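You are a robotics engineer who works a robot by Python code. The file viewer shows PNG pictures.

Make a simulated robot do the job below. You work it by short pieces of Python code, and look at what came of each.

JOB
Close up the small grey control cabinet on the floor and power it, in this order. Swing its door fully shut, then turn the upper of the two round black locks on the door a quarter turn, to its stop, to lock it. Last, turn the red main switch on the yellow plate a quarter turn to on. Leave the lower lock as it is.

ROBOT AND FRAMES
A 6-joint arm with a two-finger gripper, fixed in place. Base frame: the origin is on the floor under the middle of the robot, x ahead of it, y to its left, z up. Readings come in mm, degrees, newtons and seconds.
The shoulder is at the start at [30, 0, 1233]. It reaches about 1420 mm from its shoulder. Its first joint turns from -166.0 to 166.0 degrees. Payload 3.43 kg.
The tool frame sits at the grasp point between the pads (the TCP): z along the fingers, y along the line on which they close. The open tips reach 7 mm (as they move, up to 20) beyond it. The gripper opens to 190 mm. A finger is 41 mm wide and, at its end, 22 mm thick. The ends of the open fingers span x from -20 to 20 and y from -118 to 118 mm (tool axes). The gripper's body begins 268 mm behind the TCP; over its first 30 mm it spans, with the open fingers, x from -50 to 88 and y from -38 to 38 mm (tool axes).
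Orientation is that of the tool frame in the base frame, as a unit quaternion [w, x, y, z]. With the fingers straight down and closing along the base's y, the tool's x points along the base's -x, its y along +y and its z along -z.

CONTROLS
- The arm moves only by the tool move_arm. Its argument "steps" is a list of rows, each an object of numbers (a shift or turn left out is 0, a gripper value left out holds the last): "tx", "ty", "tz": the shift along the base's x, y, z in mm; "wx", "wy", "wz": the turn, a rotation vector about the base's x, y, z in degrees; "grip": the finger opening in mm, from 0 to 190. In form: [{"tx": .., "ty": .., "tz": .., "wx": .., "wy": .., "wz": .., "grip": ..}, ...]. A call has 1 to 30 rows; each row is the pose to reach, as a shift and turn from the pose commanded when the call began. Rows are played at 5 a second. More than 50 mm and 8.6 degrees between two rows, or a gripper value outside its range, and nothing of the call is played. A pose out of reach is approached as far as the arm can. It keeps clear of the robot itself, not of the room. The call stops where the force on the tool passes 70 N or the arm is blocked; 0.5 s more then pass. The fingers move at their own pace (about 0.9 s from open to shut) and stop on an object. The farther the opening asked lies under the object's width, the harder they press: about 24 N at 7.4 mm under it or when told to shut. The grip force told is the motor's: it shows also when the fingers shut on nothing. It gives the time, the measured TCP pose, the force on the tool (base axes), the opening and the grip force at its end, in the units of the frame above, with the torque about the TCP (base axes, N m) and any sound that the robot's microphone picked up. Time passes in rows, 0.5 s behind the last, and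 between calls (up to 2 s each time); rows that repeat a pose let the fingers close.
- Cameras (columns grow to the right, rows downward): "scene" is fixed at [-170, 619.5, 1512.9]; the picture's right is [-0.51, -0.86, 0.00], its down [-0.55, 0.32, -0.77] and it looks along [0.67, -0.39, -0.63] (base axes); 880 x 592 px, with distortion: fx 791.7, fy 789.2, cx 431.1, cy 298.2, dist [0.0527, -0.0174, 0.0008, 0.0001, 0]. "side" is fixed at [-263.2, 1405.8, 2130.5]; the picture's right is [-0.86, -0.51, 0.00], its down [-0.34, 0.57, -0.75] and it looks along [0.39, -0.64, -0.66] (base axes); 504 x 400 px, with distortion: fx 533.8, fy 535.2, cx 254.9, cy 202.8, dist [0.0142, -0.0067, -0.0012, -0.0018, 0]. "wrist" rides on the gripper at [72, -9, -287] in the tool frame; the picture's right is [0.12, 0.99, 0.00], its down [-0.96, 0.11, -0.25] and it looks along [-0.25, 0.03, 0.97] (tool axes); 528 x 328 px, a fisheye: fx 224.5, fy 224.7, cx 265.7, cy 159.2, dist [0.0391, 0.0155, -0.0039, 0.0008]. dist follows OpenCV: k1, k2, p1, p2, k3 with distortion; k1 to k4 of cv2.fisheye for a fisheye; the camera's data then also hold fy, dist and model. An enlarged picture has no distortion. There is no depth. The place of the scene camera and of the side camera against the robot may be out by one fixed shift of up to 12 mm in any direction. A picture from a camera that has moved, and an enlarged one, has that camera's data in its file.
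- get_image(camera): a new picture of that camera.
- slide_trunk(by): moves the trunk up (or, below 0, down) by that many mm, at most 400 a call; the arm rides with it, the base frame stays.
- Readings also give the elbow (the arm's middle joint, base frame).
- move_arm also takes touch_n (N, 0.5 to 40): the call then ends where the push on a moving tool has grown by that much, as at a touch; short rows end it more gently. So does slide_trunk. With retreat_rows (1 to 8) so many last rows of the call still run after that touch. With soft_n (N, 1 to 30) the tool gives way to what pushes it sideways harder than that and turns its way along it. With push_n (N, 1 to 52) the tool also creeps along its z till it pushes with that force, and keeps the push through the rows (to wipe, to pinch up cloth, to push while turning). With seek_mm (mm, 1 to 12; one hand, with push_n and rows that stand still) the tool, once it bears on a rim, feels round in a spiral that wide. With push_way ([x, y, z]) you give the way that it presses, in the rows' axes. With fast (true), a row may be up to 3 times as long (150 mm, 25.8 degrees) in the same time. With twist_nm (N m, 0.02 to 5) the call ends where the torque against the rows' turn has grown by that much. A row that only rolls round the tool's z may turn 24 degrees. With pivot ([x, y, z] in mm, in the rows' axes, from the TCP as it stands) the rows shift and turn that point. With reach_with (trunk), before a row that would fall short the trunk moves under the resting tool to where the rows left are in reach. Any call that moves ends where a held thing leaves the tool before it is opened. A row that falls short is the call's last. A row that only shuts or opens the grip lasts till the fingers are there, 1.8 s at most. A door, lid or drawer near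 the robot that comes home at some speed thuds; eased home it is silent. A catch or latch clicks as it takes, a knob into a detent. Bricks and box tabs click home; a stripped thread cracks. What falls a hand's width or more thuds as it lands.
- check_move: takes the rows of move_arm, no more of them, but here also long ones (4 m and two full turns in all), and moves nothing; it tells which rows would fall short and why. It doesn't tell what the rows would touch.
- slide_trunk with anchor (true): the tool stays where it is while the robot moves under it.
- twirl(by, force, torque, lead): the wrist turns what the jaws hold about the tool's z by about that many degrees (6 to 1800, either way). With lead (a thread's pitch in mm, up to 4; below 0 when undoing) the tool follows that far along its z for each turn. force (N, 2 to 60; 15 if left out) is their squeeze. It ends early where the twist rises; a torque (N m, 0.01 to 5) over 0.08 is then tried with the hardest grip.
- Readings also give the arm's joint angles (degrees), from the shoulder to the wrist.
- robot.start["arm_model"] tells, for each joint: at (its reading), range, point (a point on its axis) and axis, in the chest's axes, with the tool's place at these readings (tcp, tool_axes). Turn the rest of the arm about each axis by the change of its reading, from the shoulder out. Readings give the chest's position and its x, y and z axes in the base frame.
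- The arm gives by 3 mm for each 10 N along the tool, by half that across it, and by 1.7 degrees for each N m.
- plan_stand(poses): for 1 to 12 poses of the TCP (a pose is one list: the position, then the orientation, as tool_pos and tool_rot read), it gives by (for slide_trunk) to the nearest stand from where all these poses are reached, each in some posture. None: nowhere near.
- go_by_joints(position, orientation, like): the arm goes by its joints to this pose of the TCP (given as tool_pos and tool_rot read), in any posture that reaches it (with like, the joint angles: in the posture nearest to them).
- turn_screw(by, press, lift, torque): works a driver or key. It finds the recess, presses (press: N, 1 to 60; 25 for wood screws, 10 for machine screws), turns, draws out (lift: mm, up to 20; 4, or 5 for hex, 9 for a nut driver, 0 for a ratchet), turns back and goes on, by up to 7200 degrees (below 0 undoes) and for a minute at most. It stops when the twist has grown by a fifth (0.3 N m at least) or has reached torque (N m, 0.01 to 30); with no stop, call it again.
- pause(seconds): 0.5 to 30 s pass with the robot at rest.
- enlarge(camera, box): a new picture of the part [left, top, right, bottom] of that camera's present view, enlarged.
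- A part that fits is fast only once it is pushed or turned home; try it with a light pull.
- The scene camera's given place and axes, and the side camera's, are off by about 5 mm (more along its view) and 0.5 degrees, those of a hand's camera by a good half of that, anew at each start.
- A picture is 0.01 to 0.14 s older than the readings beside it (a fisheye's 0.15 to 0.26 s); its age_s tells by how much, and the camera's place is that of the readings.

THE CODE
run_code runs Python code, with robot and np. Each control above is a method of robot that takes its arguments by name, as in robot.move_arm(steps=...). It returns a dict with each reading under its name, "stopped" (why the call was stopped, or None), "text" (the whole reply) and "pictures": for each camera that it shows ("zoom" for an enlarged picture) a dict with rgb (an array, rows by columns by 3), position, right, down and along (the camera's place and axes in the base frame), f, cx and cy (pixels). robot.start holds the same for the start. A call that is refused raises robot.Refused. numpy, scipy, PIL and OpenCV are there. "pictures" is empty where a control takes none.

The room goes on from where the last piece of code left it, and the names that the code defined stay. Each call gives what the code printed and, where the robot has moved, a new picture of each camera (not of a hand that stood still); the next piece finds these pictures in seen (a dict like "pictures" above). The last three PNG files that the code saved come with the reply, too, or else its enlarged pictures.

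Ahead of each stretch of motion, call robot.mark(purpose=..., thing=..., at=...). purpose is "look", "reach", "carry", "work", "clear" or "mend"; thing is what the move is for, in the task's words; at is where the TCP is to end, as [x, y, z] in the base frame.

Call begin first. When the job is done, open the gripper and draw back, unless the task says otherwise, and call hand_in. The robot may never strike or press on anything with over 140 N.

Request:
begin()

```text
The code runs in /workdir/runs/start0.
time: 0.0
tool_pos: [783.3, -114.3, 915.8]
tool_rot: [-0.001, -0.001, 1.0, 0.0]
contact_force: [0.3, -1.0, 1.1]
wrist_torque: [0.01, 0.0, 0.0]
gripper_width: 190.0
finger_force: 0.0
joint angles: [8.8, 44.2, 0.0, 91.7, 0.0, 44.2, -8.8]
elbow: [453.1, -66.8, 1609.1]
trunk travel left (down, up): [-210.0, 230.0]
chest position: [0.4, -1.1, 1231.4]
chest axes: [[1.0, 0.0004, -0.001], [-0.0004, 1.0, 0.0], [0.001, 0.0, 1.0]]
at 0 s; pictures: scene, wrist, side
```

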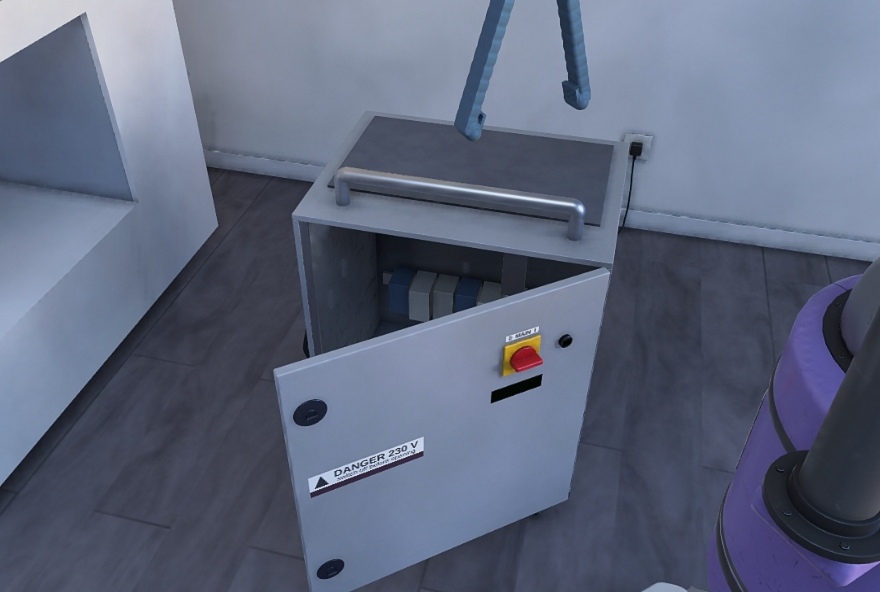

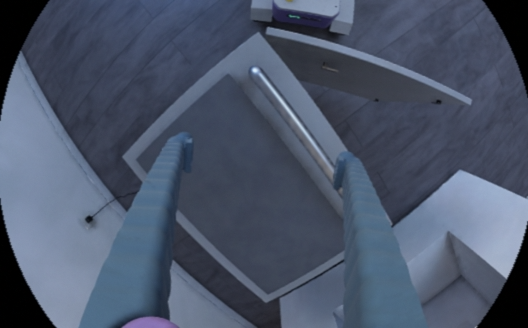

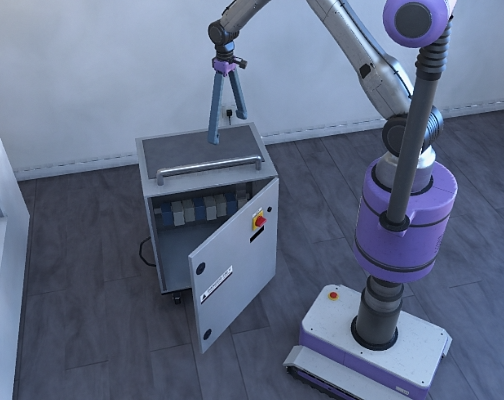

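```python
import numpy as np, cv2
from PIL import Image
print(robot.start.keys())
print(robot.start['arm_model'])
for k,v in robot.start['pictures'].items():
    print(k,{a:(b if a!='rgb' else b.shape) for a,b in v.items()})
z1=robot.enlarge(camera='scene',box=[270,380,370,447])
z2=robot.enlarge(camera='scene',box=[475,315,595,410])
z3=robot.enlarge(camera='side',box=[125,115,325,365])
print(z1['text'])
print({a:(b if a!='rgb' else b.shape) for a,b in z1['pictures']['zoom'].items()})
```

```text
dict_keys(['stopped', 'text', 'time', 'tool_pos', 'tool_rot', 'contact_force', 'wrist_torque', 'gripper_width', 'finger_force', 'joint angles', 'elbow', 'trunk travel left (down, up)', 'chest position', 'chest axes', 'pictures', 'arm_model'])
{'at': [8.76, 44.16, 0.0, 91.65, 0.0, 44.19, -8.78], 'range': [[-164.0, 164.0], [-84.0, 118.0], [0.0, 0.0], [2.0, 147.0], [-164.0, 164.0], [-115.0, 115.0], [-172.0, 172.0]], 'point': [[28.9, 0.0, -176.5], [28.7, 0.0, 1.5], [146.4, -18.1, 124.3], [452.7, -65.4, 379.5], [579.5, -84.9, 312.4], [781.1, -115.9, 102.9], [781.2, -115.9, 32.9]], 'axis': [[0.001, 0.0, -1.0], [0.1523, 0.9883, 0.0002], [0.0, 0.0, 0.0], [0.1523, 0.9883, 0.0002], [0.6896, -0.1061, -0.7164], [0.1522, 0.9883, 0.0001], [0.001, -0.0001, -1.0]], 'slides': [False, False, False, False, False, False, False], 'tcp': [781.6, -115.9, -312.1], 'tool_axes': [[-1.0, -0.0005, -0.001], [-0.0005, 1.0, -0.0001], [0.001, -0.0001, -1.0]]}
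scene {'position': array([-170. ,  619.5, 1512.9]), 'right': array([-0.5069, -0.862 ,  0.    ]), 'down': array([-0.5471,  0.3217, -0.7728]), 'along': array([ 0.6662, -0.3917, -0.6347]), 'f': 791.7, 'cx': 431.1, 'cy': 298.2, 'fy': 789.2, 'dist': array([ 0.0527, -0.0174,  0.0008,  0.0001,  0.    ]), 'model': 'radial', 'age_s': 0.028, 'rgb': (592, 880, 3)}
wrist {'position': array([ 711.5, -126. , 1203.9]), 'right': array([-1.196e-01,  9.928e-01,  2.000e-04]), 'down': array([0.9621, 0.1159, 0.2468]), 'along': array([ 0.245 ,  0.0297, -0.969 ]), 'f': 224.5, 'cx': 265.7, 'cy': 159.2, 'fy': 224.7, 'dist': array([ 0.0391,  0.0155, -0.0039,  0.0008]), 'model': 'fisheye', 'age_s': 0.171, 'rgb': (328, 528, 3)}
side {'position': array([-263.2, 1405.8, 2130.5]), 'right': array([-0.8574, -0.5147,  0.    ]), 'down': array([-0.3411,  0.5683, -0.7488]), 'along': array([ 0.3854, -0.642 , -0.6628]), 'f': 533.8, 'cx': 254.9, 'cy': 202.8, 'fy': 535.2, 'dist': array([ 0.0142, -0.0067, -0.0012, -0.0018,  0.    ]), 'model': 'radial', 'age_s': 0.034, 'rgb': (400, 504, 3)}
8.74 times; it has an f, cx and cy of its own
{'position': array([-170. ,  619.5, 1512.9]), 'right': array([-0.5069, -0.862 ,  0.    ]), 'down': array([-0.5471,  0.3217, -0.7728]), 'along': array([ 0.6662, -0.3917, -0.6347]), 'f': 6921.7, 'cx': 1408.9, 'cy': -714.9, 'age_s': 0.028, 'rgb': (587, 880, 3)}
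at 0 s; pictures: 002_zoom.png, 003_zoom.png, 004_zoom.png
```

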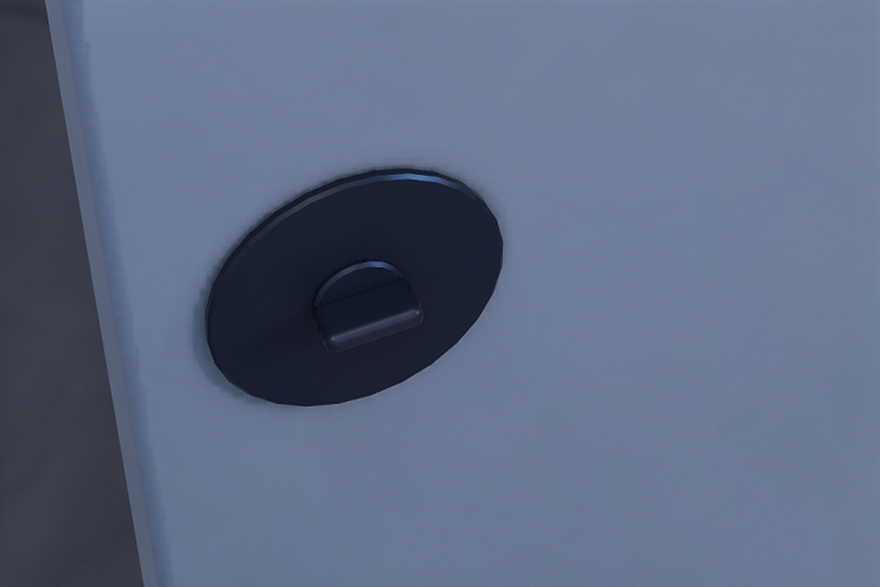

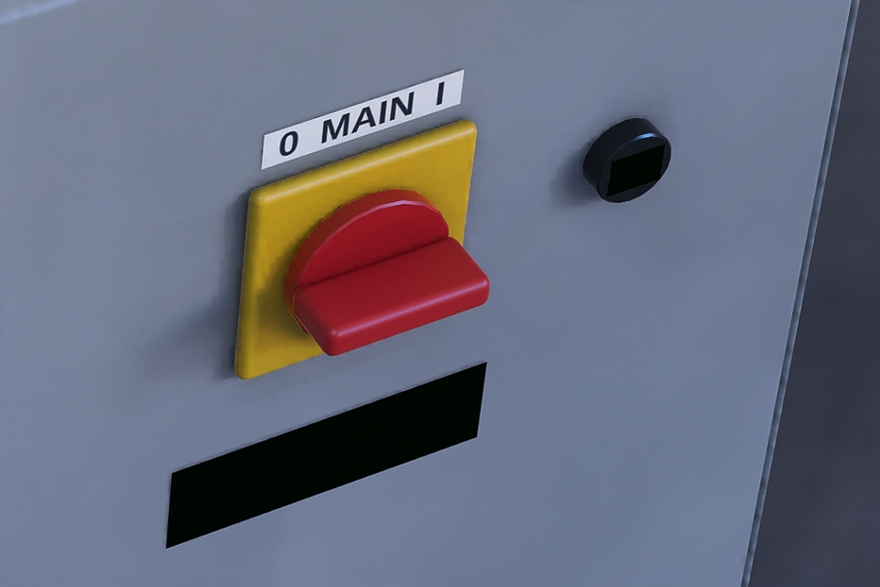

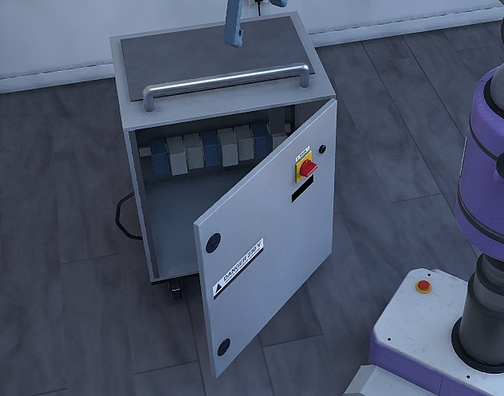

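```python
Z={}
def zoom(name,cam,box):
    r=robot.enlarge(camera=cam,box=box); p=r['pictures']['zoom']; Z[name]=p
    Image.fromarray(p['rgb']).save(name+'.png'); return p
Z['s_lock']=z1['pictures']['zoom'];Z['s_sw']=z2['pictures']['zoom'];Z['d_all']=z3['pictures']['zoom']
S0=robot.start['pictures']
def ray(p,uv):
    u,v=uv
    if p.get('dist') is not None and 'model' in p:
        K=np.array([[p['f'],0,p['cx']],[0,p.get('fy',p['f']),p['cy']],[0,0,1.]])
        pt=np.array([[[u,v]]],float)
        if p['model']=='fisheye': xy=cv2.fisheye.undistortPoints(pt,K,np.array(p['dist'],float))[0,0]
        else: xy=cv2.undistortPoints(pt,K,np.array(p['dist'],float))[0,0]
    else: xy=((u-p['cx'])/p['f'],(v-p['cy'])/p.get('fy',p['f']))
    d=np.array(p['right'])*xy[0]+np.array(p['down'])*xy[1]+np.array(p['along'])
    return np.array(p['position'],float),d/np.linalg.norm(d)
def proj(p,X):
    X=np.atleast_2d(np.array(X,float))-p['position']
    c=np.stack([X@p['right'],X@p['down'],X@p['along']],1)
    K=np.array([[p['f'],0,p['cx']],[0,p.get('fy',p['f']),p['cy']],[0,0,1.]])
    if p.get('dist') is not None and 'model' in p:
        if p['model']=='fisheye': o=cv2.fisheye.projectPoints(c[:,None,:],np.zeros(3),np.zeros(3),K,np.array(p['dist'],float))[0]
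        else: o=cv2.projectPoints(c,np.zeros(3),np.zeros(3),K,np.array(p['dist'],float))[0]
        return o.reshape(-1,2)
    return (c[:,:2]/c[:,2:])*[K[0,0],K[1,1]]+[K[0,2],K[1,2]]
def tri(*obs):
    A=np.zeros((3,3));b=np.zeros(3);R=[ray(p,uv) for p,uv in obs]
    for o,d in R:
        M=np.eye(3)-np.outer(d,d);A+=M;b+=M@o
    X=np.linalg.solve(A,b)
    return X,[round(float(np.linalg.norm(np.cross(X-o,d))),1) for o,d in R]
def onplane(p,uv,P0,n):
    o,d=ray(p,uv);n=np.array(n,float);return o+d*((np.array(P0)-o)@n)/(d@n)
np.set_printoptions(precision=1,suppress=True)
zoom('d_lock','side',[180,245,230,285])
zoom('d_sw','side',[235,170,320,238])
zoom('w_door','wrist',[240,10,490,165])
```

```text
at 0 s; pictures: d_lock.png, d_sw.png, w_door.png
```

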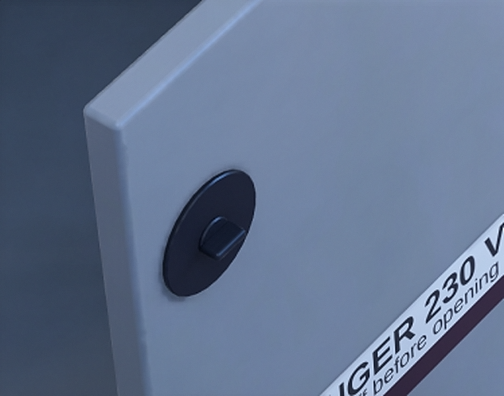

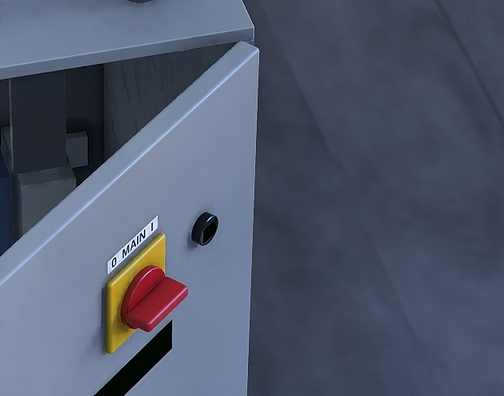

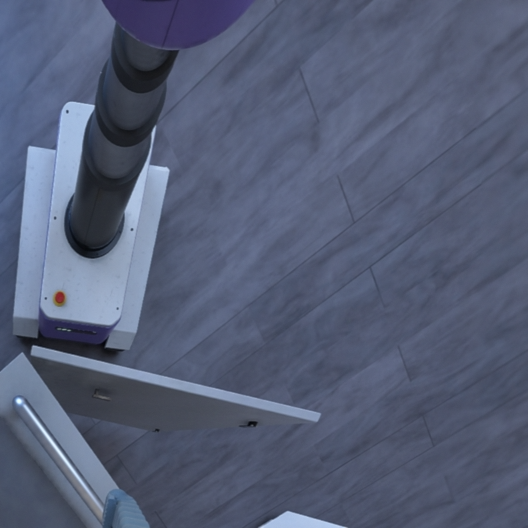

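```python
zoom('s_c1','scene',[262,190,382,270])
zoom('s_c2','scene',[545,225,665,305])
zoom('s_c3','scene',[250,345,370,425])
```

```text
at 0 s; pictures: s_c1.png, s_c2.png, s_c3.png
```

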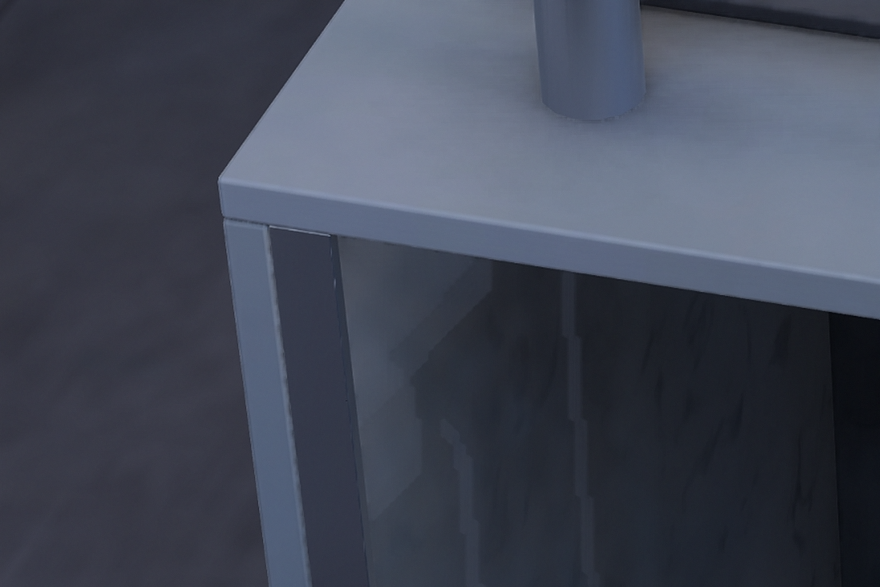

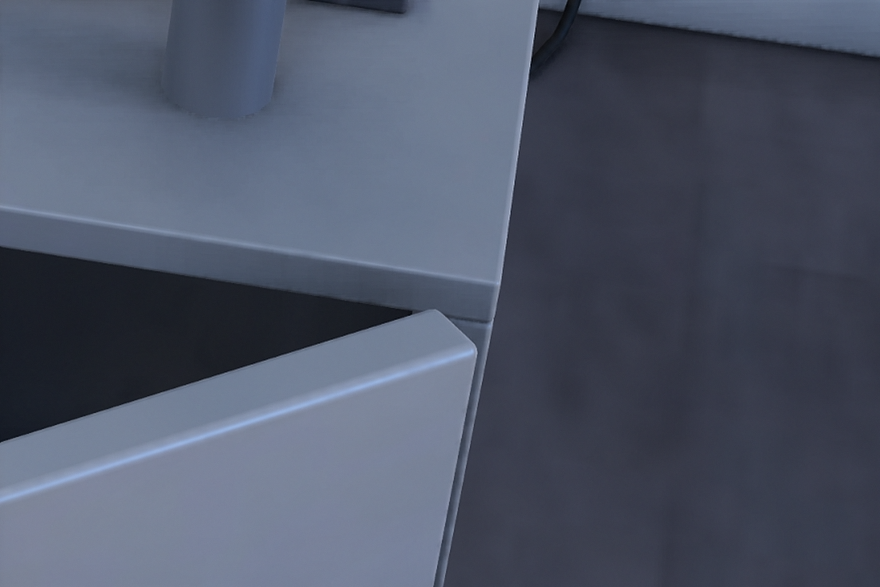

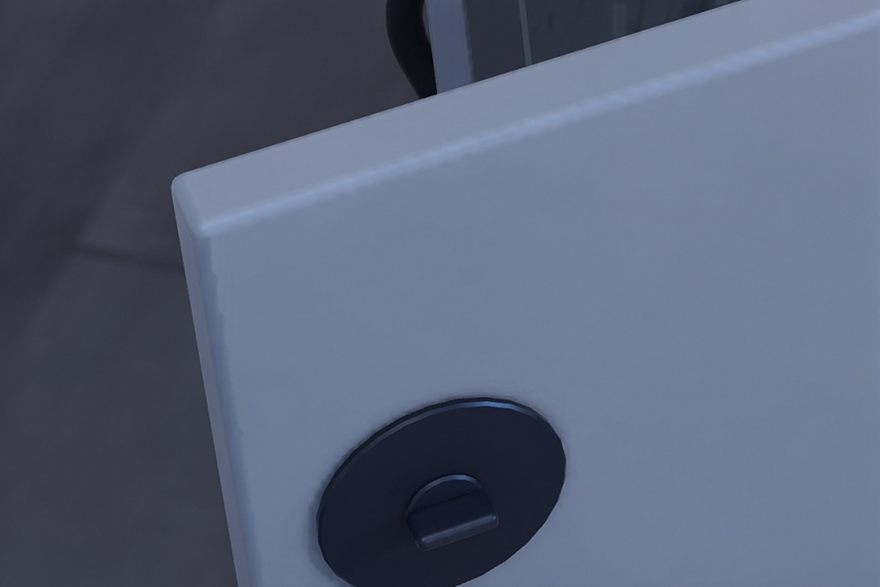

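```python
zoom('w_cam','wrist',[415,75,480,125])
zoom('w_hinge','wrist',[235,10,300,60])
zoom('d_c1','side',[125,170,200,230])
```

```text
at 0 s; pictures: w_cam.png, w_hinge.png, d_c1.png
```

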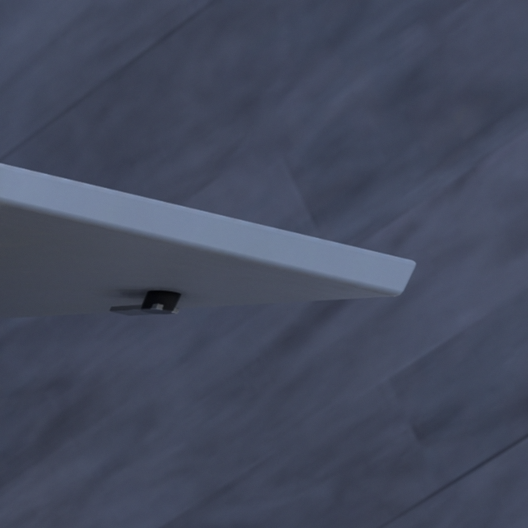

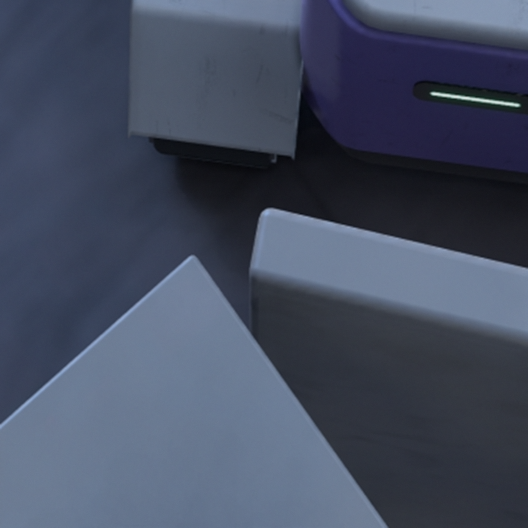

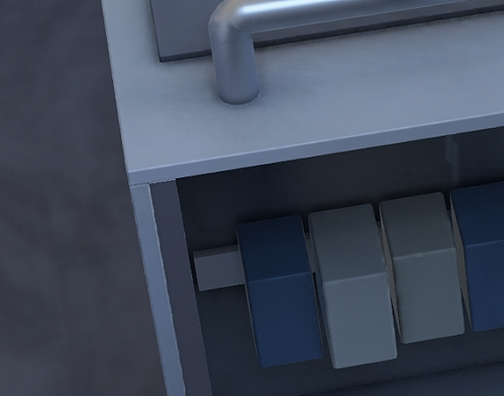

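```python
P={}
def T(n,*o):
    X,e=tri(*[(Z[k] if k in Z else S0[k],uv) for k,uv in o]);P[n]=X;print(n,X,e)
T('cabR',('s_c2',(499,284)),('d_sw',(253,28)),('w_hinge',(193,255)))
T('cabL',('s_c1',(219,178)),('d_c1',(128,173)))
T('dHout',('s_c2',(476,348)),('d_sw',(258,48)),('w_hinge',(263,208)))
T('dHin',('s_c2',(436,309)),('d_sw',(240,41)),('w_hinge',(251,270)))
T('dFout',('s_c3',(203,230)),('d_lock',(116,125)),('w_cam',(417,261)))
T('dFin',('s_c3',(173,177)),('d_lock',(84,107)),('w_cam',(402,292)))
T('lockc',('s_lock',(355,289)),('d_lock',(210,234)))
T('locktip',('s_lock',(376,329)),('d_lock',(232,246)))
T('swtip',('s_sw',(410,314)),('d_sw',(168,309)))
T('swtipL',('s_sw',(329,336)),('d_sw',(148,323)))
T('swtipR',('s_sw',(488,279)),('d_sw',(187,288)))
T('swbaseL',('s_sw',(296,291)),('d_sw',(128,313)))
T('swbaseR',('s_sw',(452,237)),('d_sw',(167,277)))
T('lab1',('s_sw',(263,135)),('d_sw',(108,259)))
T('lab2',('s_sw',(464,69)),('d_sw',(158,215)))
T('cabBL',('scene',(367,111)),('side',(135.5,138.5)),('wrist',(267,302)))
T('cabBR',('scene',(629,142)),('side',(254,123)),('wrist',(123,157)))
T('dFbot',('side',(202.5,353)),('side',(202.5,353.5)))
zoom('w_cam2','wrist',[426,93,448,111])
zoom('d_feet','side',[130,270,230,360])
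zoom('s_low','scene',[290,530,380,590])
```

```text
cabR [ 564.9 -156.7  733.5] [6.9, 7.3, 2.0]
cabL [949.7 245.8 743.8] [8.7, 8.7]
dHout [ 551.3 -139.5  731.9] [6.5, 6.8, 2.2]
dHin [ 566.4 -140.7  731.8] [6.9, 7.2, 2.4]
dFout [597.7 414.5 737.2] [6.8, 8.0, 2.8]
dFin [613.  413.6 737.4] [6.8, 8.1, 2.6]
lockc [589.6 377.2 648. ] [8.1, 8.1]
locktip [579.1 378.  648.4] [8.3, 8.3]
swtip [522.7  33.  630.2] [7.6, 7.6]
swtipL [525.   56.6 633.5] [6.6, 6.6]
swtipR [520.1  10.6 633.7] [7.7, 7.7]
swbaseL [541.9  55.2 634.1] [6.9, 6.9]
swbaseR [536.6  10.1 635.4] [7.3, 7.3]
lab1 [554.5  60.3 682. ] [5.9, 5.9]
lab2 [548.1   3.1 682.6] [6.7, 6.7]
cabBL [1254.   -55.5  737.8] [6.4, 12.2, 6.5]
cabBR [ 864.4 -455.   730.8] [9.5, 13.8, 5.1]
dFbot [-263.2 1405.8 2130.5] [0.0, 0.0]
at 0 s; pictures: w_cam2.png, d_feet.png, s_low.png
```

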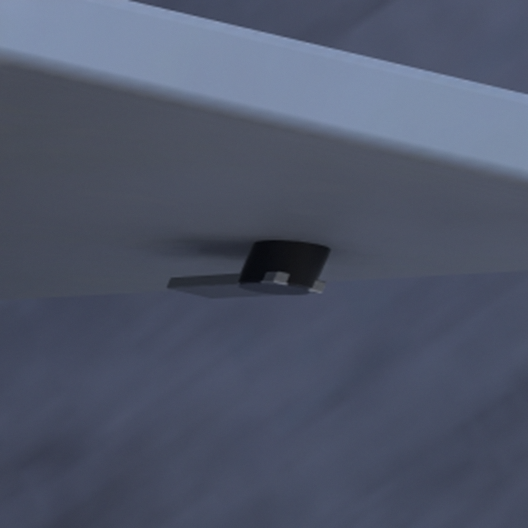

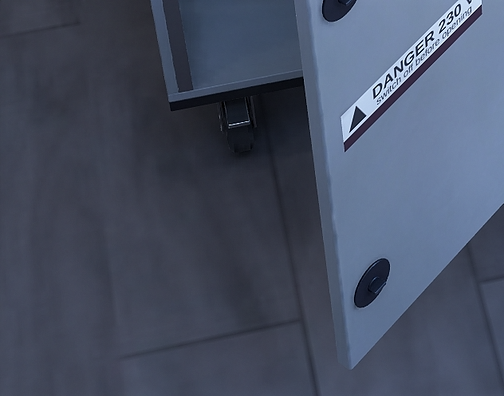

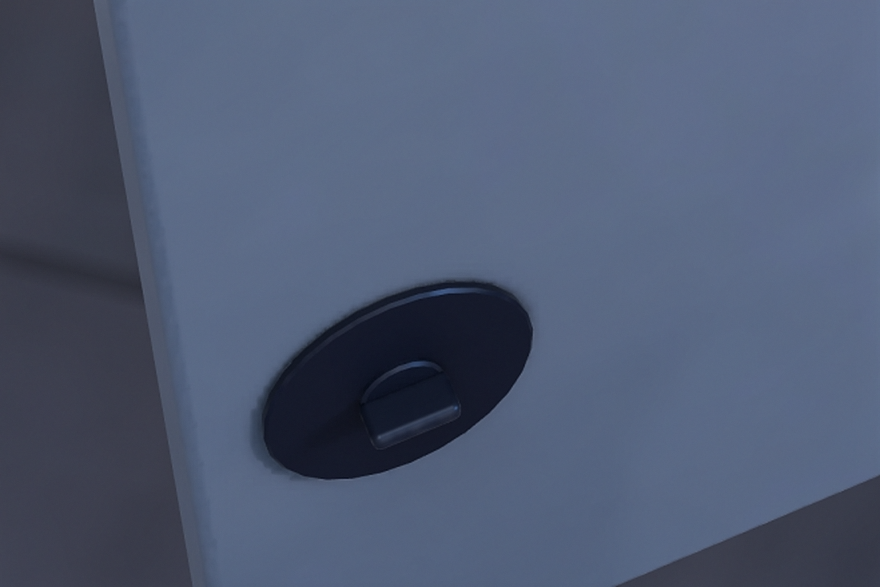

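```python
zoom('s_f','scene',[445,50,605,157])
zoom('d_f','side',[195,100,260,152])
zoom('w_f','wrist',[150,90,380,230])
```

```text
at 0 s; pictures: s_f.png, d_f.png, w_f.png
```

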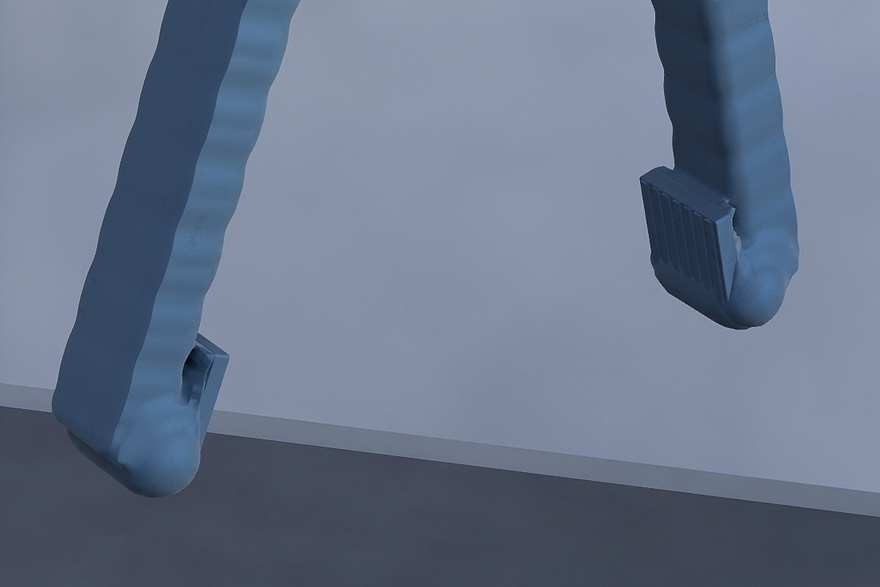

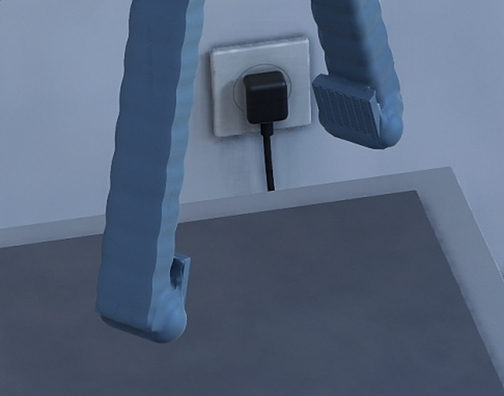

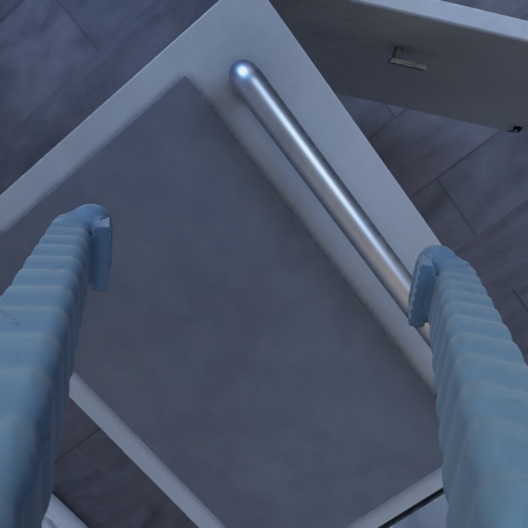

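```python
zoom('s_bl','scene',[320,85,420,152])
zoom('d_bl','side',[115,122,165,162])
zoom('w_bl','wrist',[247,280,287,320])
```

```text
at 0 s; pictures: s_bl.png, d_bl.png, w_bl.png
```

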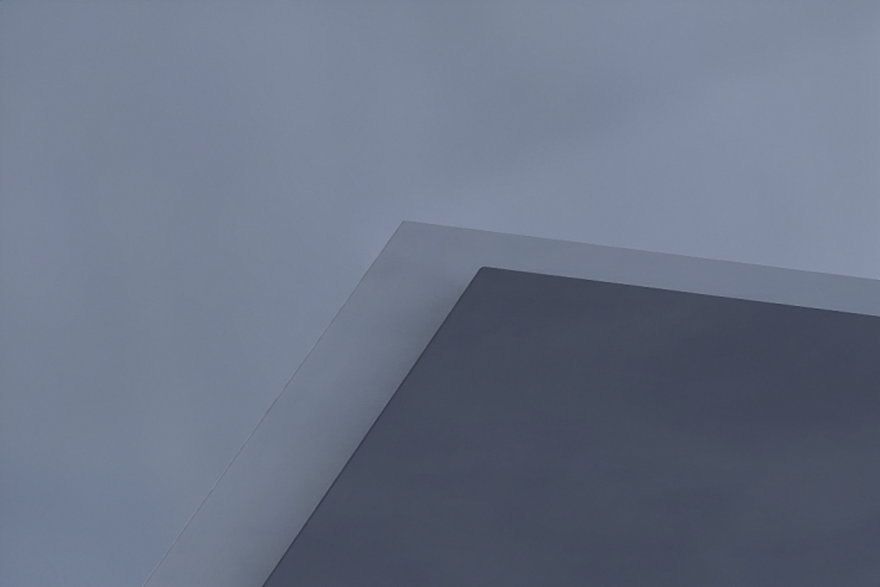

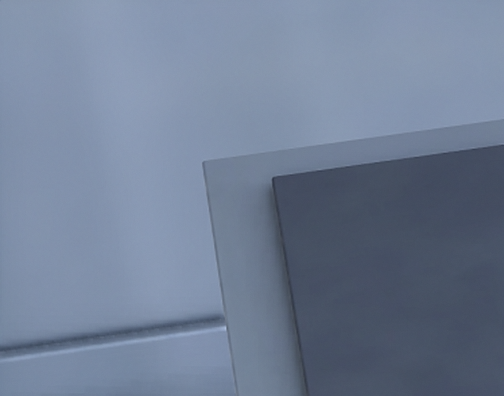

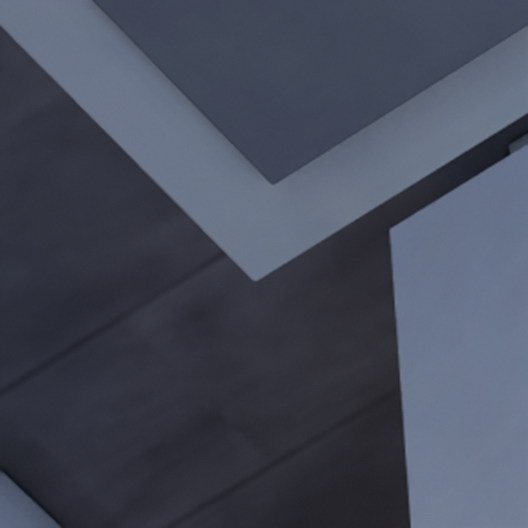

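```python
zoom('s_br','scene',[580,115,680,182])
zoom('d_br','side',[215,100,265,140])
zoom('w_br','wrist',[70,140,160,235])
```

```text
at 0 s; pictures: s_br.png, d_br.png, w_br.png
```

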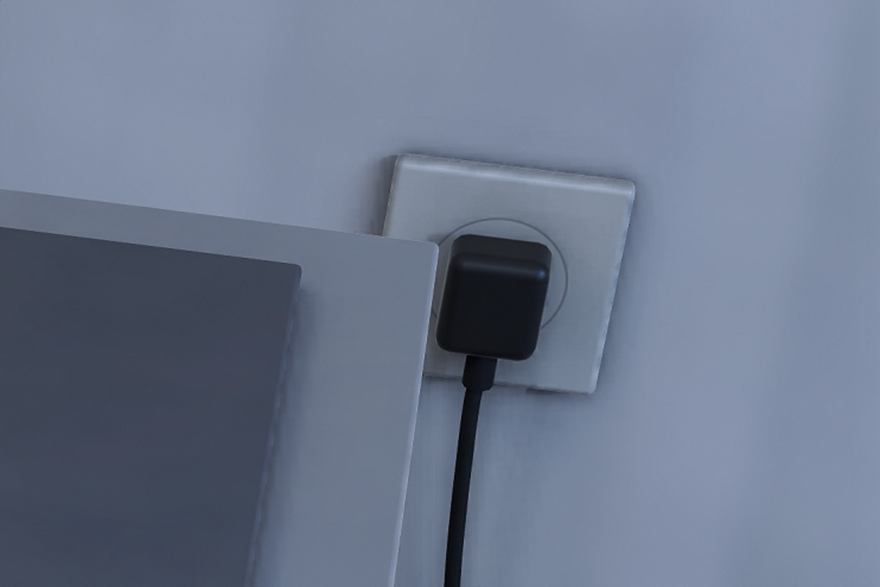

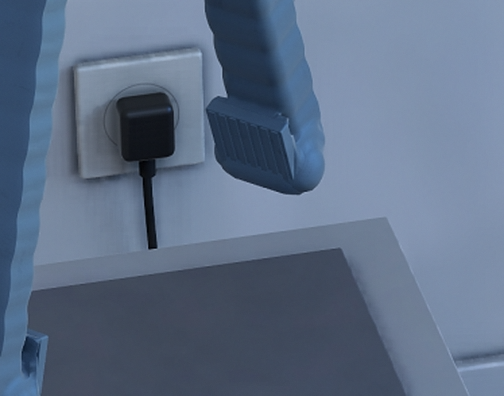

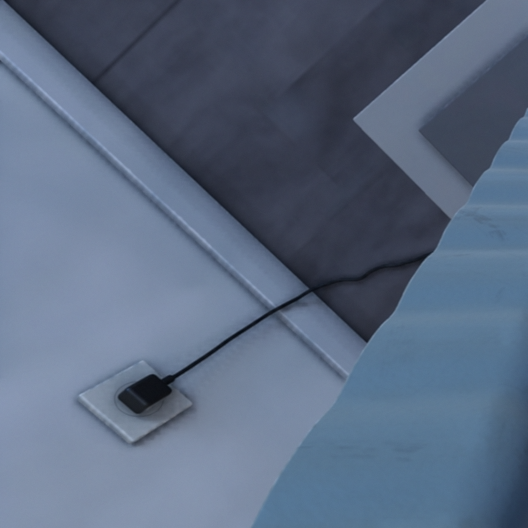

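```python
from scipy.optimize import least_squares
from scipy.spatial.transform import Rotation as Rot
def q2R(q): return Rot.from_quat([q[1],q[2],q[3],q[0]]).as_matrix()
def R2q(R):
    q=Rot.from_matrix(R).as_quat(); return [float(q[3]),float(q[0]),float(q[1]),float(q[2])]
p0=np.array(robot.start['tool_pos']);R0=q2R(robot.start['tool_rot'])
POSE={k:(p0,R0) for k in Z}
def camof(k): return {'s':'scene','d':'side','w':'wrist'}[k[0]]
def corr(k,c):
    p=dict(Z[k]);cam=camof(k)
    i={'scene':0,'side':6,'wrist':12}[cam]
    t=c[i:i+3].copy();w=np.radians(c[i+3:i+6])
    if cam=='wrist':
        R=POSE[k][1];t=R@t;w=R@w
    else: t=t+c[18:21]
    dR=Rot.from_rotvec(w).as_matrix()
    p['position']=p['position']+t
    for a in('right','down','along'):p[a]=dR@p[a]
    return p
OBS={
'cabR':[('s_c2',(500,284)),('d_sw',(253.5,28)),('w_hinge',(193,254.5))],
'cabL':[('s_c1',(218,178)),('d_c1',(128,173))],
'cabBL':[('s_bl',(403,220)),('d_bl',(203,161)),('w_bl',(255,281))],
'cabBR':[('s_br',(439,242)),('d_br',(386,217)),('w_br',(353,119.5))],
'dHout':[('s_c2',(478,348)),('d_sw',(259,48)),('w_hinge',(262,207))],
'dHin':[('s_c2',(436,308)),('d_sw',(240,40.5)),('w_hinge',(250,270))],
'dFout':[('s_c3',(203,230)),('d_lock',(116,125)),('w_cam',(417,261))],
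'dFin':[('s_c3',(171,177)),('d_lock',(83,107)),('w_cam',(402,293))],
'matBL':[('s_bl',(482,266)),('d_bl',(273,177)),('w_bl',(273,184))],
'matBR':[('s_br',(302,265)),('d_br',(342,248)),('w_br',(419,130))],
'sockTL':[('s_br',(396,162)),('d_br',(74,63)),('w_br',(133,443))],
'sockTR':[('s_br',(635,189)),('d_br',(203,50)),('w_br',(80,398))],
'sockBR':[('s_br',(593,394)),('d_br',(205,162)),('w_br',(144,360))],
'lockc':[('s_lock',(355,291)),('d_lock',(211,234))],
'locktipL':[('s_lock',(328,344)),('d_lock',(219,258))],
'locktipR':[('s_lock',(424,314)),('d_lock',(245,235))],
'swtipL':[('s_sw',(329,336)),('d_sw',(148,323))],
'swtipR':[('s_sw',(488,279)),('d_sw',(187,288))],
'lab1':[('s_sw',(263,135)),('d_sw',(108,259))],
'lab2':[('s_sw',(464,69)),('d_sw',(158,215))],
'f1':[('s_f',(640,178)),('d_f',(312,84)),('w_f',(107,291))],
'f2':[('s_f',(717,220)),('d_f',(371,107)),('w_f',(109,226))],
'f3':[('s_f',(229,355)),('d_f',(190,259)),('w_f',(418,263))],
'f4':[('w_f',(409,324))],
}
free=['matBL','matBR','sockTL','sockTR','sockBR','lockc','locktipL','locktipR','swtipL','swtipR']
def un(a): a=np.radians(a);return np.array([np.cos(a),np.sin(a),0]),np.array([-np.sin(a),np.cos(a),0])
ez=np.array([0,0,1.])
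def model(x):
    m=x[21:];M={}
    u,n=un(m[3]);M['cabR']=m[0:3];M['cabL']=m[0:3]+u*m[4];M['cabBL']=M['cabL']-n*m[5];M['cabBR']=m[0:3]-n*m[5]
    u,n=un(m[9]);H=m[6:9];M['dHout']=H;M['dFout']=H+u*m[10];M['dHin']=H-n*m[11];M['dFin']=M['dFout']-n*m[11]
    M['lab1']=H+u*m[12]+ez*m[14];M['lab2']=H+u*m[13]+ez*m[14]
    a,b,c=m[15:18]
    for k,(i,j) in dict(f1=(-1,-1),f2=(1,-1),f3=(1,1),f4=(-1,1)).items(): M[k]=p0+R0@np.array([i*a,j*b,c])
    for i,k in enumerate(free):M[k]=m[18+3*i:21+3*i]
    return M
sig=np.array([5,5,5,.4,.4,.4]*2+[2.5,2.5,2.5,.25,.25,.25]+[6,6,6])
def res(x):
    M=model(x);r=list(x[:21]/sig);C={}
    for k,o in OBS.items():
        for im,uv in o:
            if im not in C:C[im]=corr(im,x)
            r+=list((proj(C[im],M[k])[0]-uv)/(2.0 if k[0] in'fs' or 'lock' in k else 1.2))
    return np.array(r)
x0=np.r_[np.zeros(21),565,-157,733,46,556,425,551,-140,732,85,556,15,200,143,-50,18,92,-20,np.concatenate([tri(*[(Z[i],uv) for i,uv in OBS[k]])[0] for k in free])]
s=least_squares(res,x0);X=s.x
np.set_printoptions(precision=2,suppress=True,linewidth=150)
sd=np.sqrt(np.diag(np.linalg.inv(s.jac.T@s.jac)))
print(s.cost,len(s.fun));print(X[:21]);print(X[21:39]);print(sd[21:39])
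M=model(X);ud,nd=un(X[30])
for k in M:
    d=M[k]-M['dHout']
    print(k,M[k],np.array([d@ud,d@nd,d[2]]),[np.round(proj(corr(i,X),M[k])[0]-uv,1).tolist() for i,uv in OBS[k]])
```

```text
41.68646298187319 145
[-0.25  3.15  3.36 -0.2   0.35  0.14 -0.09 -2.   -0.58 -0.18 -0.26  0.08 -0.03  5.33  0.69  0.19  0.06 -0.09 -0.49  1.65  4.  ]
[ 566.86 -154.68  743.38   45.18  558.83  419.19  553.01 -137.68  741.28   85.16  553.19   15.71  186.17  125.97  -68.39   18.53   87.45  -36.98]
[0.99 0.73 3.1  0.13 2.1  1.63 1.03 0.73 3.1  0.13 2.08 0.23 0.8  0.63 0.47 0.36 0.48 2.7 ]
cabR [ 566.86 -154.68  743.38] [-15.77 -15.23   2.11] [[-1.5, -0.3], [0.1, -0.5], [-1.4, -0.9]]
cabL [960.74 241.74 743.38] [ 412.49 -374.24    2.11] [[-0.6, 1.1], [-0.5, -0.9]]
cabBL [1258.1   -53.72  743.38] [ 143.19 -695.48    2.11] [[0.2, -0.6], [0.8, -0.0], [0.2, -0.2]]
cabBR [ 864.22 -450.14  743.38] [-285.07 -336.48    2.11] [[-0.4, 0.7], [1.0, -1.0], [-0.1, 0.5]]
dHout [ 553.01 -137.68  741.28] [0. 0. 0.] [[0.6, -0.5], [-0.2, 0.6], [1.0, -1.1]]
dFout [599.71 413.53 741.28] [553.19   0.     0.  ] [[-4.0, -0.4], [1.0, 1.4], [0.2, -0.1]]
dHin [ 568.67 -139.01  741.28] [ -0.   -15.71   0.  ] [[1.1, 0.2], [0.6, 0.1], [0.6, 2.3]]
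dFin [615.37 412.21 741.28] [553.19 -15.71   0.  ] [[3.6, -0.8], [0.8, 0.6], [-0.5, -0.0]]
lab1 [568.73  47.82 672.89] [186.17  -0.   -68.39] [[1.0, -0.6], [-2.0, 2.8]]
lab2 [563.64 -12.16 672.89] [125.97   0.   -68.39] [[0.3, -0.4], [-1.7, 0.0]]
f1 [ 802.08 -201.71  952.74] [ -42.78 -253.58  211.46] [[0.2, -0.6], [-0.4, 0.5], [-0.3, -1.0]]
f2 [ 765.02 -201.79  952.81] [ -45.98 -216.67  211.54] [[-0.9, 2.9], [-1.8, -4.1], [0.0, 0.3]]
f3 [764.67 -26.89 952.82] [ 128.27 -201.55  211.54] [[1.3, 0.4], [-0.1, -0.5], [3.5, 0.2]]
f4 [801.73 -26.81 952.74] [ 131.47 -238.47  211.46] [[-0.4, 0.6]]
matBL [1215.58  -53.83  749.37] [ 139.49 -653.13    8.09] [[-0.3, -0.0], [0.4, 0.1], [-0.1, 0.0]]
matBR [ 863.34 -407.19  749.6 ] [-242.35 -331.97    8.33] [[-0.2, 0.1], [-0.2, -0.3], [-0.3, -0.4]]
sockTL [ 1460.71 -1041.17   336.23] [-823.63 -980.74 -405.04] [[1.2, -1.5], [-0.8, 3.5], [0.4, 1.3]]
sockTR [ 1395.01 -1093.33   341.61] [-881.16 -919.68 -399.67] [[0.2, -0.2], [-1.0, 0.3], [-0.6, -1.5]]
sockBR [ 1393.71 -1091.64   259.65] [-879.58 -918.24 -481.62] [[-0.3, 0.6], [0.6, -1.4], [0.6, 0.5]]
lockc [592.97 375.81 651.87] [515.03   3.54 -89.41] [[-0.0, 0.2], [-0.2, -0.5]]
locktipL [582.81 384.93 653.6 ] [523.26  14.42 -87.68] [[-0.0, 0.6], [-0.4, -1.3]]
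locktipR [583.84 367.51 650.05] [505.99  11.92 -91.22] [[-0.1, 1.5], [-1.0, -3.2]]
swtipL [534.97  47.06 628.88] [ 182.56   33.57 -112.39] [[0.1, -0.5], [0.2, 1.4]]
swtipR [532.27  -1.94 627.51] [ 133.5    32.13 -113.77] [[-0.1, 0.7], [-0.2, -1.9]]
at 0 s; pictures: none, as the robot has not moved
```

```python
H=M['dHout'].copy();A0=X[30];A1=X[24]
def dco(Pt,a=None):
    u,n=un(A0 if a is None else a);d=Pt-H;return np.array([d@u,d@n,d[2]])
def dpt(c,a):
    u,n=un(a);return H+u*c[0]+n*c[1]+ez*c[2]
c=corr('s_lock',X)
for nm,uv in dict(discL=(207,328),discR=(503,250),discT=(395,175),discB=(310,406),hubL=(314,305),hubR=(406,279),hubT=(368,265)).items():
    print(nm,dco(onplane(c,uv,H+nd*3,nd)))
for nm,uv in dict(wbL=(313,309),wbR=(407,279),wtL=(327,339),wtR=(423,309)).items():
    print(nm,dco(onplane(c,uv,H+ez*(-89.4+2.5),ez)))
print(dco(onplane(c,(331,353),H+nd*14.5,nd)),dco(onplane(c,(328,338),H+nd*14.5,nd)))
c=corr('s_sw',X)
for nm,uv in dict(bL=(296,291),bR=(452,237),tL=(329,334),tR=(490,277)).items():
    print(nm,dco(onplane(c,uv,H+ez*(-112),ez)))
for nm,uv in dict(pTL=(249,189),pTR=(474,119),pBL=(234,371)).items():
    print(nm,dco(onplane(c,uv,H,nd)))
print(dco(onplane(c,(328,357),H+nd*34,nd)),dco(onplane(c,(329,334),H+nd*34,nd)))
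print('shelf',[onplane(S0['scene'],uv,[0,0,0],ez) for uv in [(218,226),(0,485)]],onplane(S0['side'],(13,399),[0,0,0],ez))
AM=robot.start['arm_model']
def fk(q,chest):
    Tm=np.eye(4);pts=[]
    for i in range(7):
        ax=np.array(AM['axis'][i]);pt=np.array(AM['point'][i]);pts.append(Tm[:3,:3]@pt+Tm[:3,3]+chest)
        if np.linalg.norm(ax)<.5: continue
        R=Rot.from_rotvec(ax/np.linalg.norm(ax)*np.radians(q[i]-AM['at'][i])).as_matrix()
        E=np.eye(4);E[:3,:3]=R;E[:3,3]=pt-R@pt;Tm=Tm@E
    return Tm[:3,:3]@AM['tcp']+Tm[:3,3]+chest,Tm[:3,:3]@np.array(AM['tool_axes']).T,pts
def ik(p,R,q0,chest):
    def f(q):
        a,b,_=fk(q,chest);return np.r_[a-p,300*Rot.from_matrix(b@R.T).as_rotvec(),q[2]]
    s=least_squares(f,q0);return s.x,np.linalg.norm(s.fun)
def Rdoor(a,roll=0):
    u,n=un(a);z=-n;x=-u;y=np.cross(z,x)   # camera on the hinge side at roll 0
    return np.stack([x,y,z],1)@Rot.from_euler('z',roll,degrees=True).as_matrix()
ch=np.array(robot.start['chest position'])
for dz in (0,-150):
  for nm,cc,a in [('pre',(515,70,-89),A0),('mid',(515,23,-89),65),('lock',(515,23,-89),A1),('sw',(157,35,-118),A1)]:
    for roll in (0,90,180,270):
        q,e=ik(dpt(cc,a),Rdoor(a,roll),np.array([-50,100,0,50,90,90,0.]),ch+ez*dz)
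        print(dz,nm,roll,q,round(e,1))
```

```text
discL [540.38   3.   -87.01]
discR [488.93   3.   -91.93]
discT [505.7    3.   -65.93]
discB [ 525.18    3.   -113.78]
hubL [522.11   3.   -89.99]
hubR [506.07   3.   -91.11]
hubT [512.17   3.   -84.81]
wbL [523.17   6.56 -86.9 ]
wbR [506.85   6.86 -86.9 ]
wtL [523.19  13.85 -86.9 ]
wtR [506.64  14.33 -86.9 ]
[523.    14.5  -89.78] [523.15  14.5  -86.02]
bL [ 182.38   15.94 -112.  ]
bR [ 134.75   15.71 -112.  ]
tL [ 182.61   33.39 -112.  ]
tR [ 133.66   32.98 -112.  ]
pTL [189.34  -0.   -86.33]
pTR [120.94   0.   -88.12]
pBL [ 189.01    0.   -153.17]
[ 182.59   34.   -119.84] [ 183.03   34.   -111.28]
shelf [array([2114.54,  110.28,    0.  ]), array([1335.58,  888.94,    0.  ])] [1209.    944.81    0.  ]
0 pre 0 [-78.69 102.34  -0.    99.96 264.    92.41 112.17] 0.0
0 pre 90 [-78.67 102.35  -0.    99.95  83.98 -92.4   22.17] 0.0
0 pre 180 [-78.69 102.34   0.    99.94 264.    92.4  -67.85] 0.0
0 pre 270 [-78.69 102.33   0.    99.96 264.    92.41  22.16] 0.0
0 mid 0 [-56.27 101.12  -0.    75.69 261.3   89.47  86.83] 0.0
0 mid 90 [-56.26 101.14  -0.    75.67  81.28 -89.46  -3.17] 0.0
0 mid 180 [-56.27 101.13   0.    75.66 261.3   89.47 -93.19] 0.0
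0 mid 270 [-56.27 101.12  -0.    75.68 261.3   89.47  -3.18] 0.0
0 lock 0 [-43.04 110.71   0.    36.6  -91.78  88.81  57.28] 0.0
0 lock 90 [-43.03 110.74   0.    36.54  88.21 271.2  -32.74] 0.0
0 lock 180 [-43.03 110.75   0.    36.51  88.21 271.2   57.24] 0.0
0 lock 270 [-43.04 110.72   0.    36.56 -91.78  88.81 -32.74] 0.0
0 sw 0 [-42.85 105.07   0.    95.58 -92.19  90.79 110.59] 0.0
0 sw 90 [-42.84 175.62   0.   -74.56  89.59 272.32 -78.97] 0.0
0 sw 180 [-42.84 175.61  -0.   -74.56  89.59 272.31  11.03] 0.0
0 sw 270 [-42.85 105.06  -0.    95.57 -92.19  90.79  20.58] 0.0
-150 pre 0 [-78.65  87.85  -0.   117.8   84.11 267.24 -64.49] 0.0
-150 pre 90 [-78.65  87.86  -0.   117.79  84.11 -92.76  25.51] 0.0
-150 pre 180 [-78.67  87.85  -0.   117.78 264.13  92.76 -64.51] 0.0
-150 pre 270 [-78.67  87.84   0.   117.79 264.13  92.76  25.49] 0.0
-150 mid 0 [-56.25  85.61  -0.    94.02  81.26 270.11 -90.38] 0.0
-150 mid 90 [-56.25  85.62   0.    94.01  81.26 -89.89  -0.38] 0.0
-150 mid 180 [-56.26  85.62  -0.    94.   261.27  89.9  -90.4 ] 0.0
-150 mid 270 [-56.26  85.61  -0.    94.01 261.27  89.9   -0.4 ] 0.0
-150 lock 0 [-43.03  91.33  -0.    64.25 -91.94  89.08  65.56] 0.0
-150 lock 90 [-43.02 137.03  -0.   -43.23  89.9  272.16 -86.23] 0.0
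-150 lock 180 [-43.02  91.35   0.    64.21  88.05 270.93  65.55] 0.0
-150 lock 270 [-43.03  91.34   0.    64.23 -91.94  89.08 -24.45] 0.0
-150 sw 0 [-42.84  90.59   0.   114.3  -92.14  90.96 114.84] 0.0
-150 sw 90 [-42.82 174.31  -0.   -93.29  90.41 272.33 -99.02] 0.0
-150 sw 180 [-42.82 174.3   -0.   -93.28  90.41 272.33  -9.03] 0.0
-150 sw 270 [-42.84  90.59   0.   114.29 -92.14  90.96  24.83] 0.0
at 0 s; pictures: none, as the robot has not moved
```

```python
print('mast',tri((S0['scene'],(835,495)),(S0['side'],(394,221))))
def segd(Pt,a,b):
    t=np.clip((Pt-a)@(b-a)/((b-a)@(b-a)),0,1);return np.linalg.norm(Pt-a-t*(b-a))
def boxd(c,lo,hi): return np.linalg.norm(np.maximum(0,np.maximum(np.array(lo)-c,c-np.array(hi))))
def clear(p,R,g,a):
    pts=[p+R@np.array([x,y*(g/2+22),z]) for x in(-20,20) for y in(-1,1) for z in(20,-60,-150)]+[p+R@np.array([x,y,z]) for x in(-55,100) for y in(-50,50) for z in(-268,-420)]
    return min(boxd(dco(k,a),[0,-16,-650],[553,0,0]) for k in pts),min(boxd(dco(k,A1),[-3,-445,-700],[560,-20,90]) for k in pts)
qs=np.array(AM['at'])
LOCK=np.array([515,0,-89.4])
ppre=dpt(LOCK+[0,85,0],A0);Rpre=Rdoor(A0,180)
qe,e=ik(ppre,Rpre,np.array([-78,102,0,100,-96,92,-68.]),ch);print(qe,e)
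def sm(t): t=np.clip(t,0,1);return t*t*(3-2*t)
def rows_from(poses,pc,Rc):
    out=[]
    for p,R,g in poses:
        w=Rot.from_matrix(R@Rc.T).as_rotvec(degrees=True);d=p-pc
        r=dict(tx=d[0],ty=d[1],tz=d[2],wx=w[0],wy=w[1],wz=w[2])
        if g is not None:r['grip']=g
        out.append({k:float(v) for k,v in r.items()})
    return out
N=28;poses=[];pp,Rp=p0,R0
for i in range(1,N+1):
    t=i/N;t=0.55*sm(t)+0.45*t
    w=np.array([t,t**1.7,0,t,t,t,t]);q=qs+(qe-qs)*w
    p,R,pts=fk(q,ch);g=190-(190-20)*sm(t*1.4)
    poses.append((p,R,g))
    print(i,p,round(np.linalg.norm(p-pp)),round(np.degrees(Rot.from_matrix(R@Rp.T).magnitude()),1),np.round(clear(p,R,g,A0)),pts[5],round(np.degrees(Rot.from_matrix(R@R0.T).magnitude())));pp,Rp=p,R
rows=rows_from(poses,p0,R0)
print(robot.check_move(steps=rows)['text'])
```

```text
mast (array([ -19.94,  204.44, 1045.71]), [8.0, 8.0])
[-80.7  102.42   0.   100.03 -94.13  91.66 -67.61] 1.7369967490271586e-10
1 [ 775.63 -103.3   917.73] 14 4.1 [226.  64.] [ 783.86  -95.58 1332.58] 4
2 [767.32 -87.55 914.91] 18 5.2 [210.  58.] [ 786.08  -69.51 1329.09] 9
3 [757.14 -70.51 910.88] 20 6.0 [191.  53.] [ 787.68  -39.13 1323.56] 15
4 [745.28 -52.9  905.72] 22 6.8 [172.  57.] [ 788.16   -4.81 1315.69] 22
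5 [732.04 -35.39 899.6 ] 23 7.5 [153.  54.] [ 786.96   33.03 1305.22] 30
6 [717.84 -18.54 892.72] 23 8.2 [138.  47.] [ 783.52   73.93 1291.92] 38
7 [703.23  -2.73 885.34] 23 8.8 [123.  38.] [ 777.27  117.33 1275.63] 47
8 [688.82  11.85 877.73] 22 9.4 [108.  28.] [ 767.64  162.62 1256.26] 56
9 [675.25  25.26 870.15] 21 9.8 [98. 17.] [ 754.14  209.05 1233.77] 66
10 [663.11  37.77 862.78] 19 10.3 [92.  5.] [ 736.34  255.8  1208.21] 76
11 [652.87  49.88 855.73] 17 10.6 [89. 20.] [ 713.93  301.94 1179.7 ] 87
12 [644.8   62.23 849.  ] 16 10.9 [86. 31.] [ 686.76  346.47 1148.45] 97
13 [638.94  75.55 842.48] 16 11.1 [83. 51.] [ 654.85  388.35 1114.75] 108
14 [635.06  90.54 835.95] 17 11.2 [80. 73.] [ 618.47  426.53 1078.98] 119
15 [632.66 107.76 829.1 ] 19 11.3 [77. 94.] [ 578.09  460.04 1041.58] 130
16 [631.04 127.56 821.57] 21 11.2 [ 73. 115.] [ 534.4   488.03 1003.09] 141
17 [629.4  149.98 813.  ] 24 11.1 [ 62. 137.] [488.29 509.83 964.07] 152
18 [626.88 174.74 803.07] 27 10.9 [ 45. 160.] [440.79 525.02 925.13] 163
19 [622.76 201.25 791.56] 29 10.7 [ 28. 183.] [393.05 533.47 886.89] 173
20 [616.49 228.68 778.4 ] 31 10.3 [ 16. 207.] [346.2  535.36 849.96] 177
21 [607.79 256.06 763.66] 32 9.9 [ 15. 234.] [301.34 531.17 814.89] 168
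22 [596.72 282.37 747.59] 33 9.4 [  5. 258.] [259.43 521.67 782.18] 159
23 [583.6  306.72 730.58] 32 8.8 [  0. 283.] [221.25 507.86 752.25] 151
24 [569.01 328.37 713.16] 31 8.1 [  0. 308.] [187.36 490.91 725.4 ] 144
25 [553.69 346.87 695.94] 30 7.4 [ 15. 331.] [158.09 472.13 701.86] 137
26 [538.5  362.02 679.56] 27 6.5 [ 34. 353.] [133.56 452.83 681.74] 132
27 [524.26 373.86 664.67] 24 5.6 [ 51. 372.] [113.69 434.31 665.09] 127
28 [511.79 382.66 651.88] 20 4.6 [ 65. 388.] [ 98.28 417.77 651.87] 123
would fall short: row 20, 21, 22, 23, 24, 25, 26, 27, 28 (row 20: the arm can't take that pose from this posture; short by 14.0 mm and 163.0 degrees; another posture of the arm reaches the last pose; with reach_with the robot looks for a place from which the rows are in reach)
at 0 s; pictures: scene, wrist, side
```

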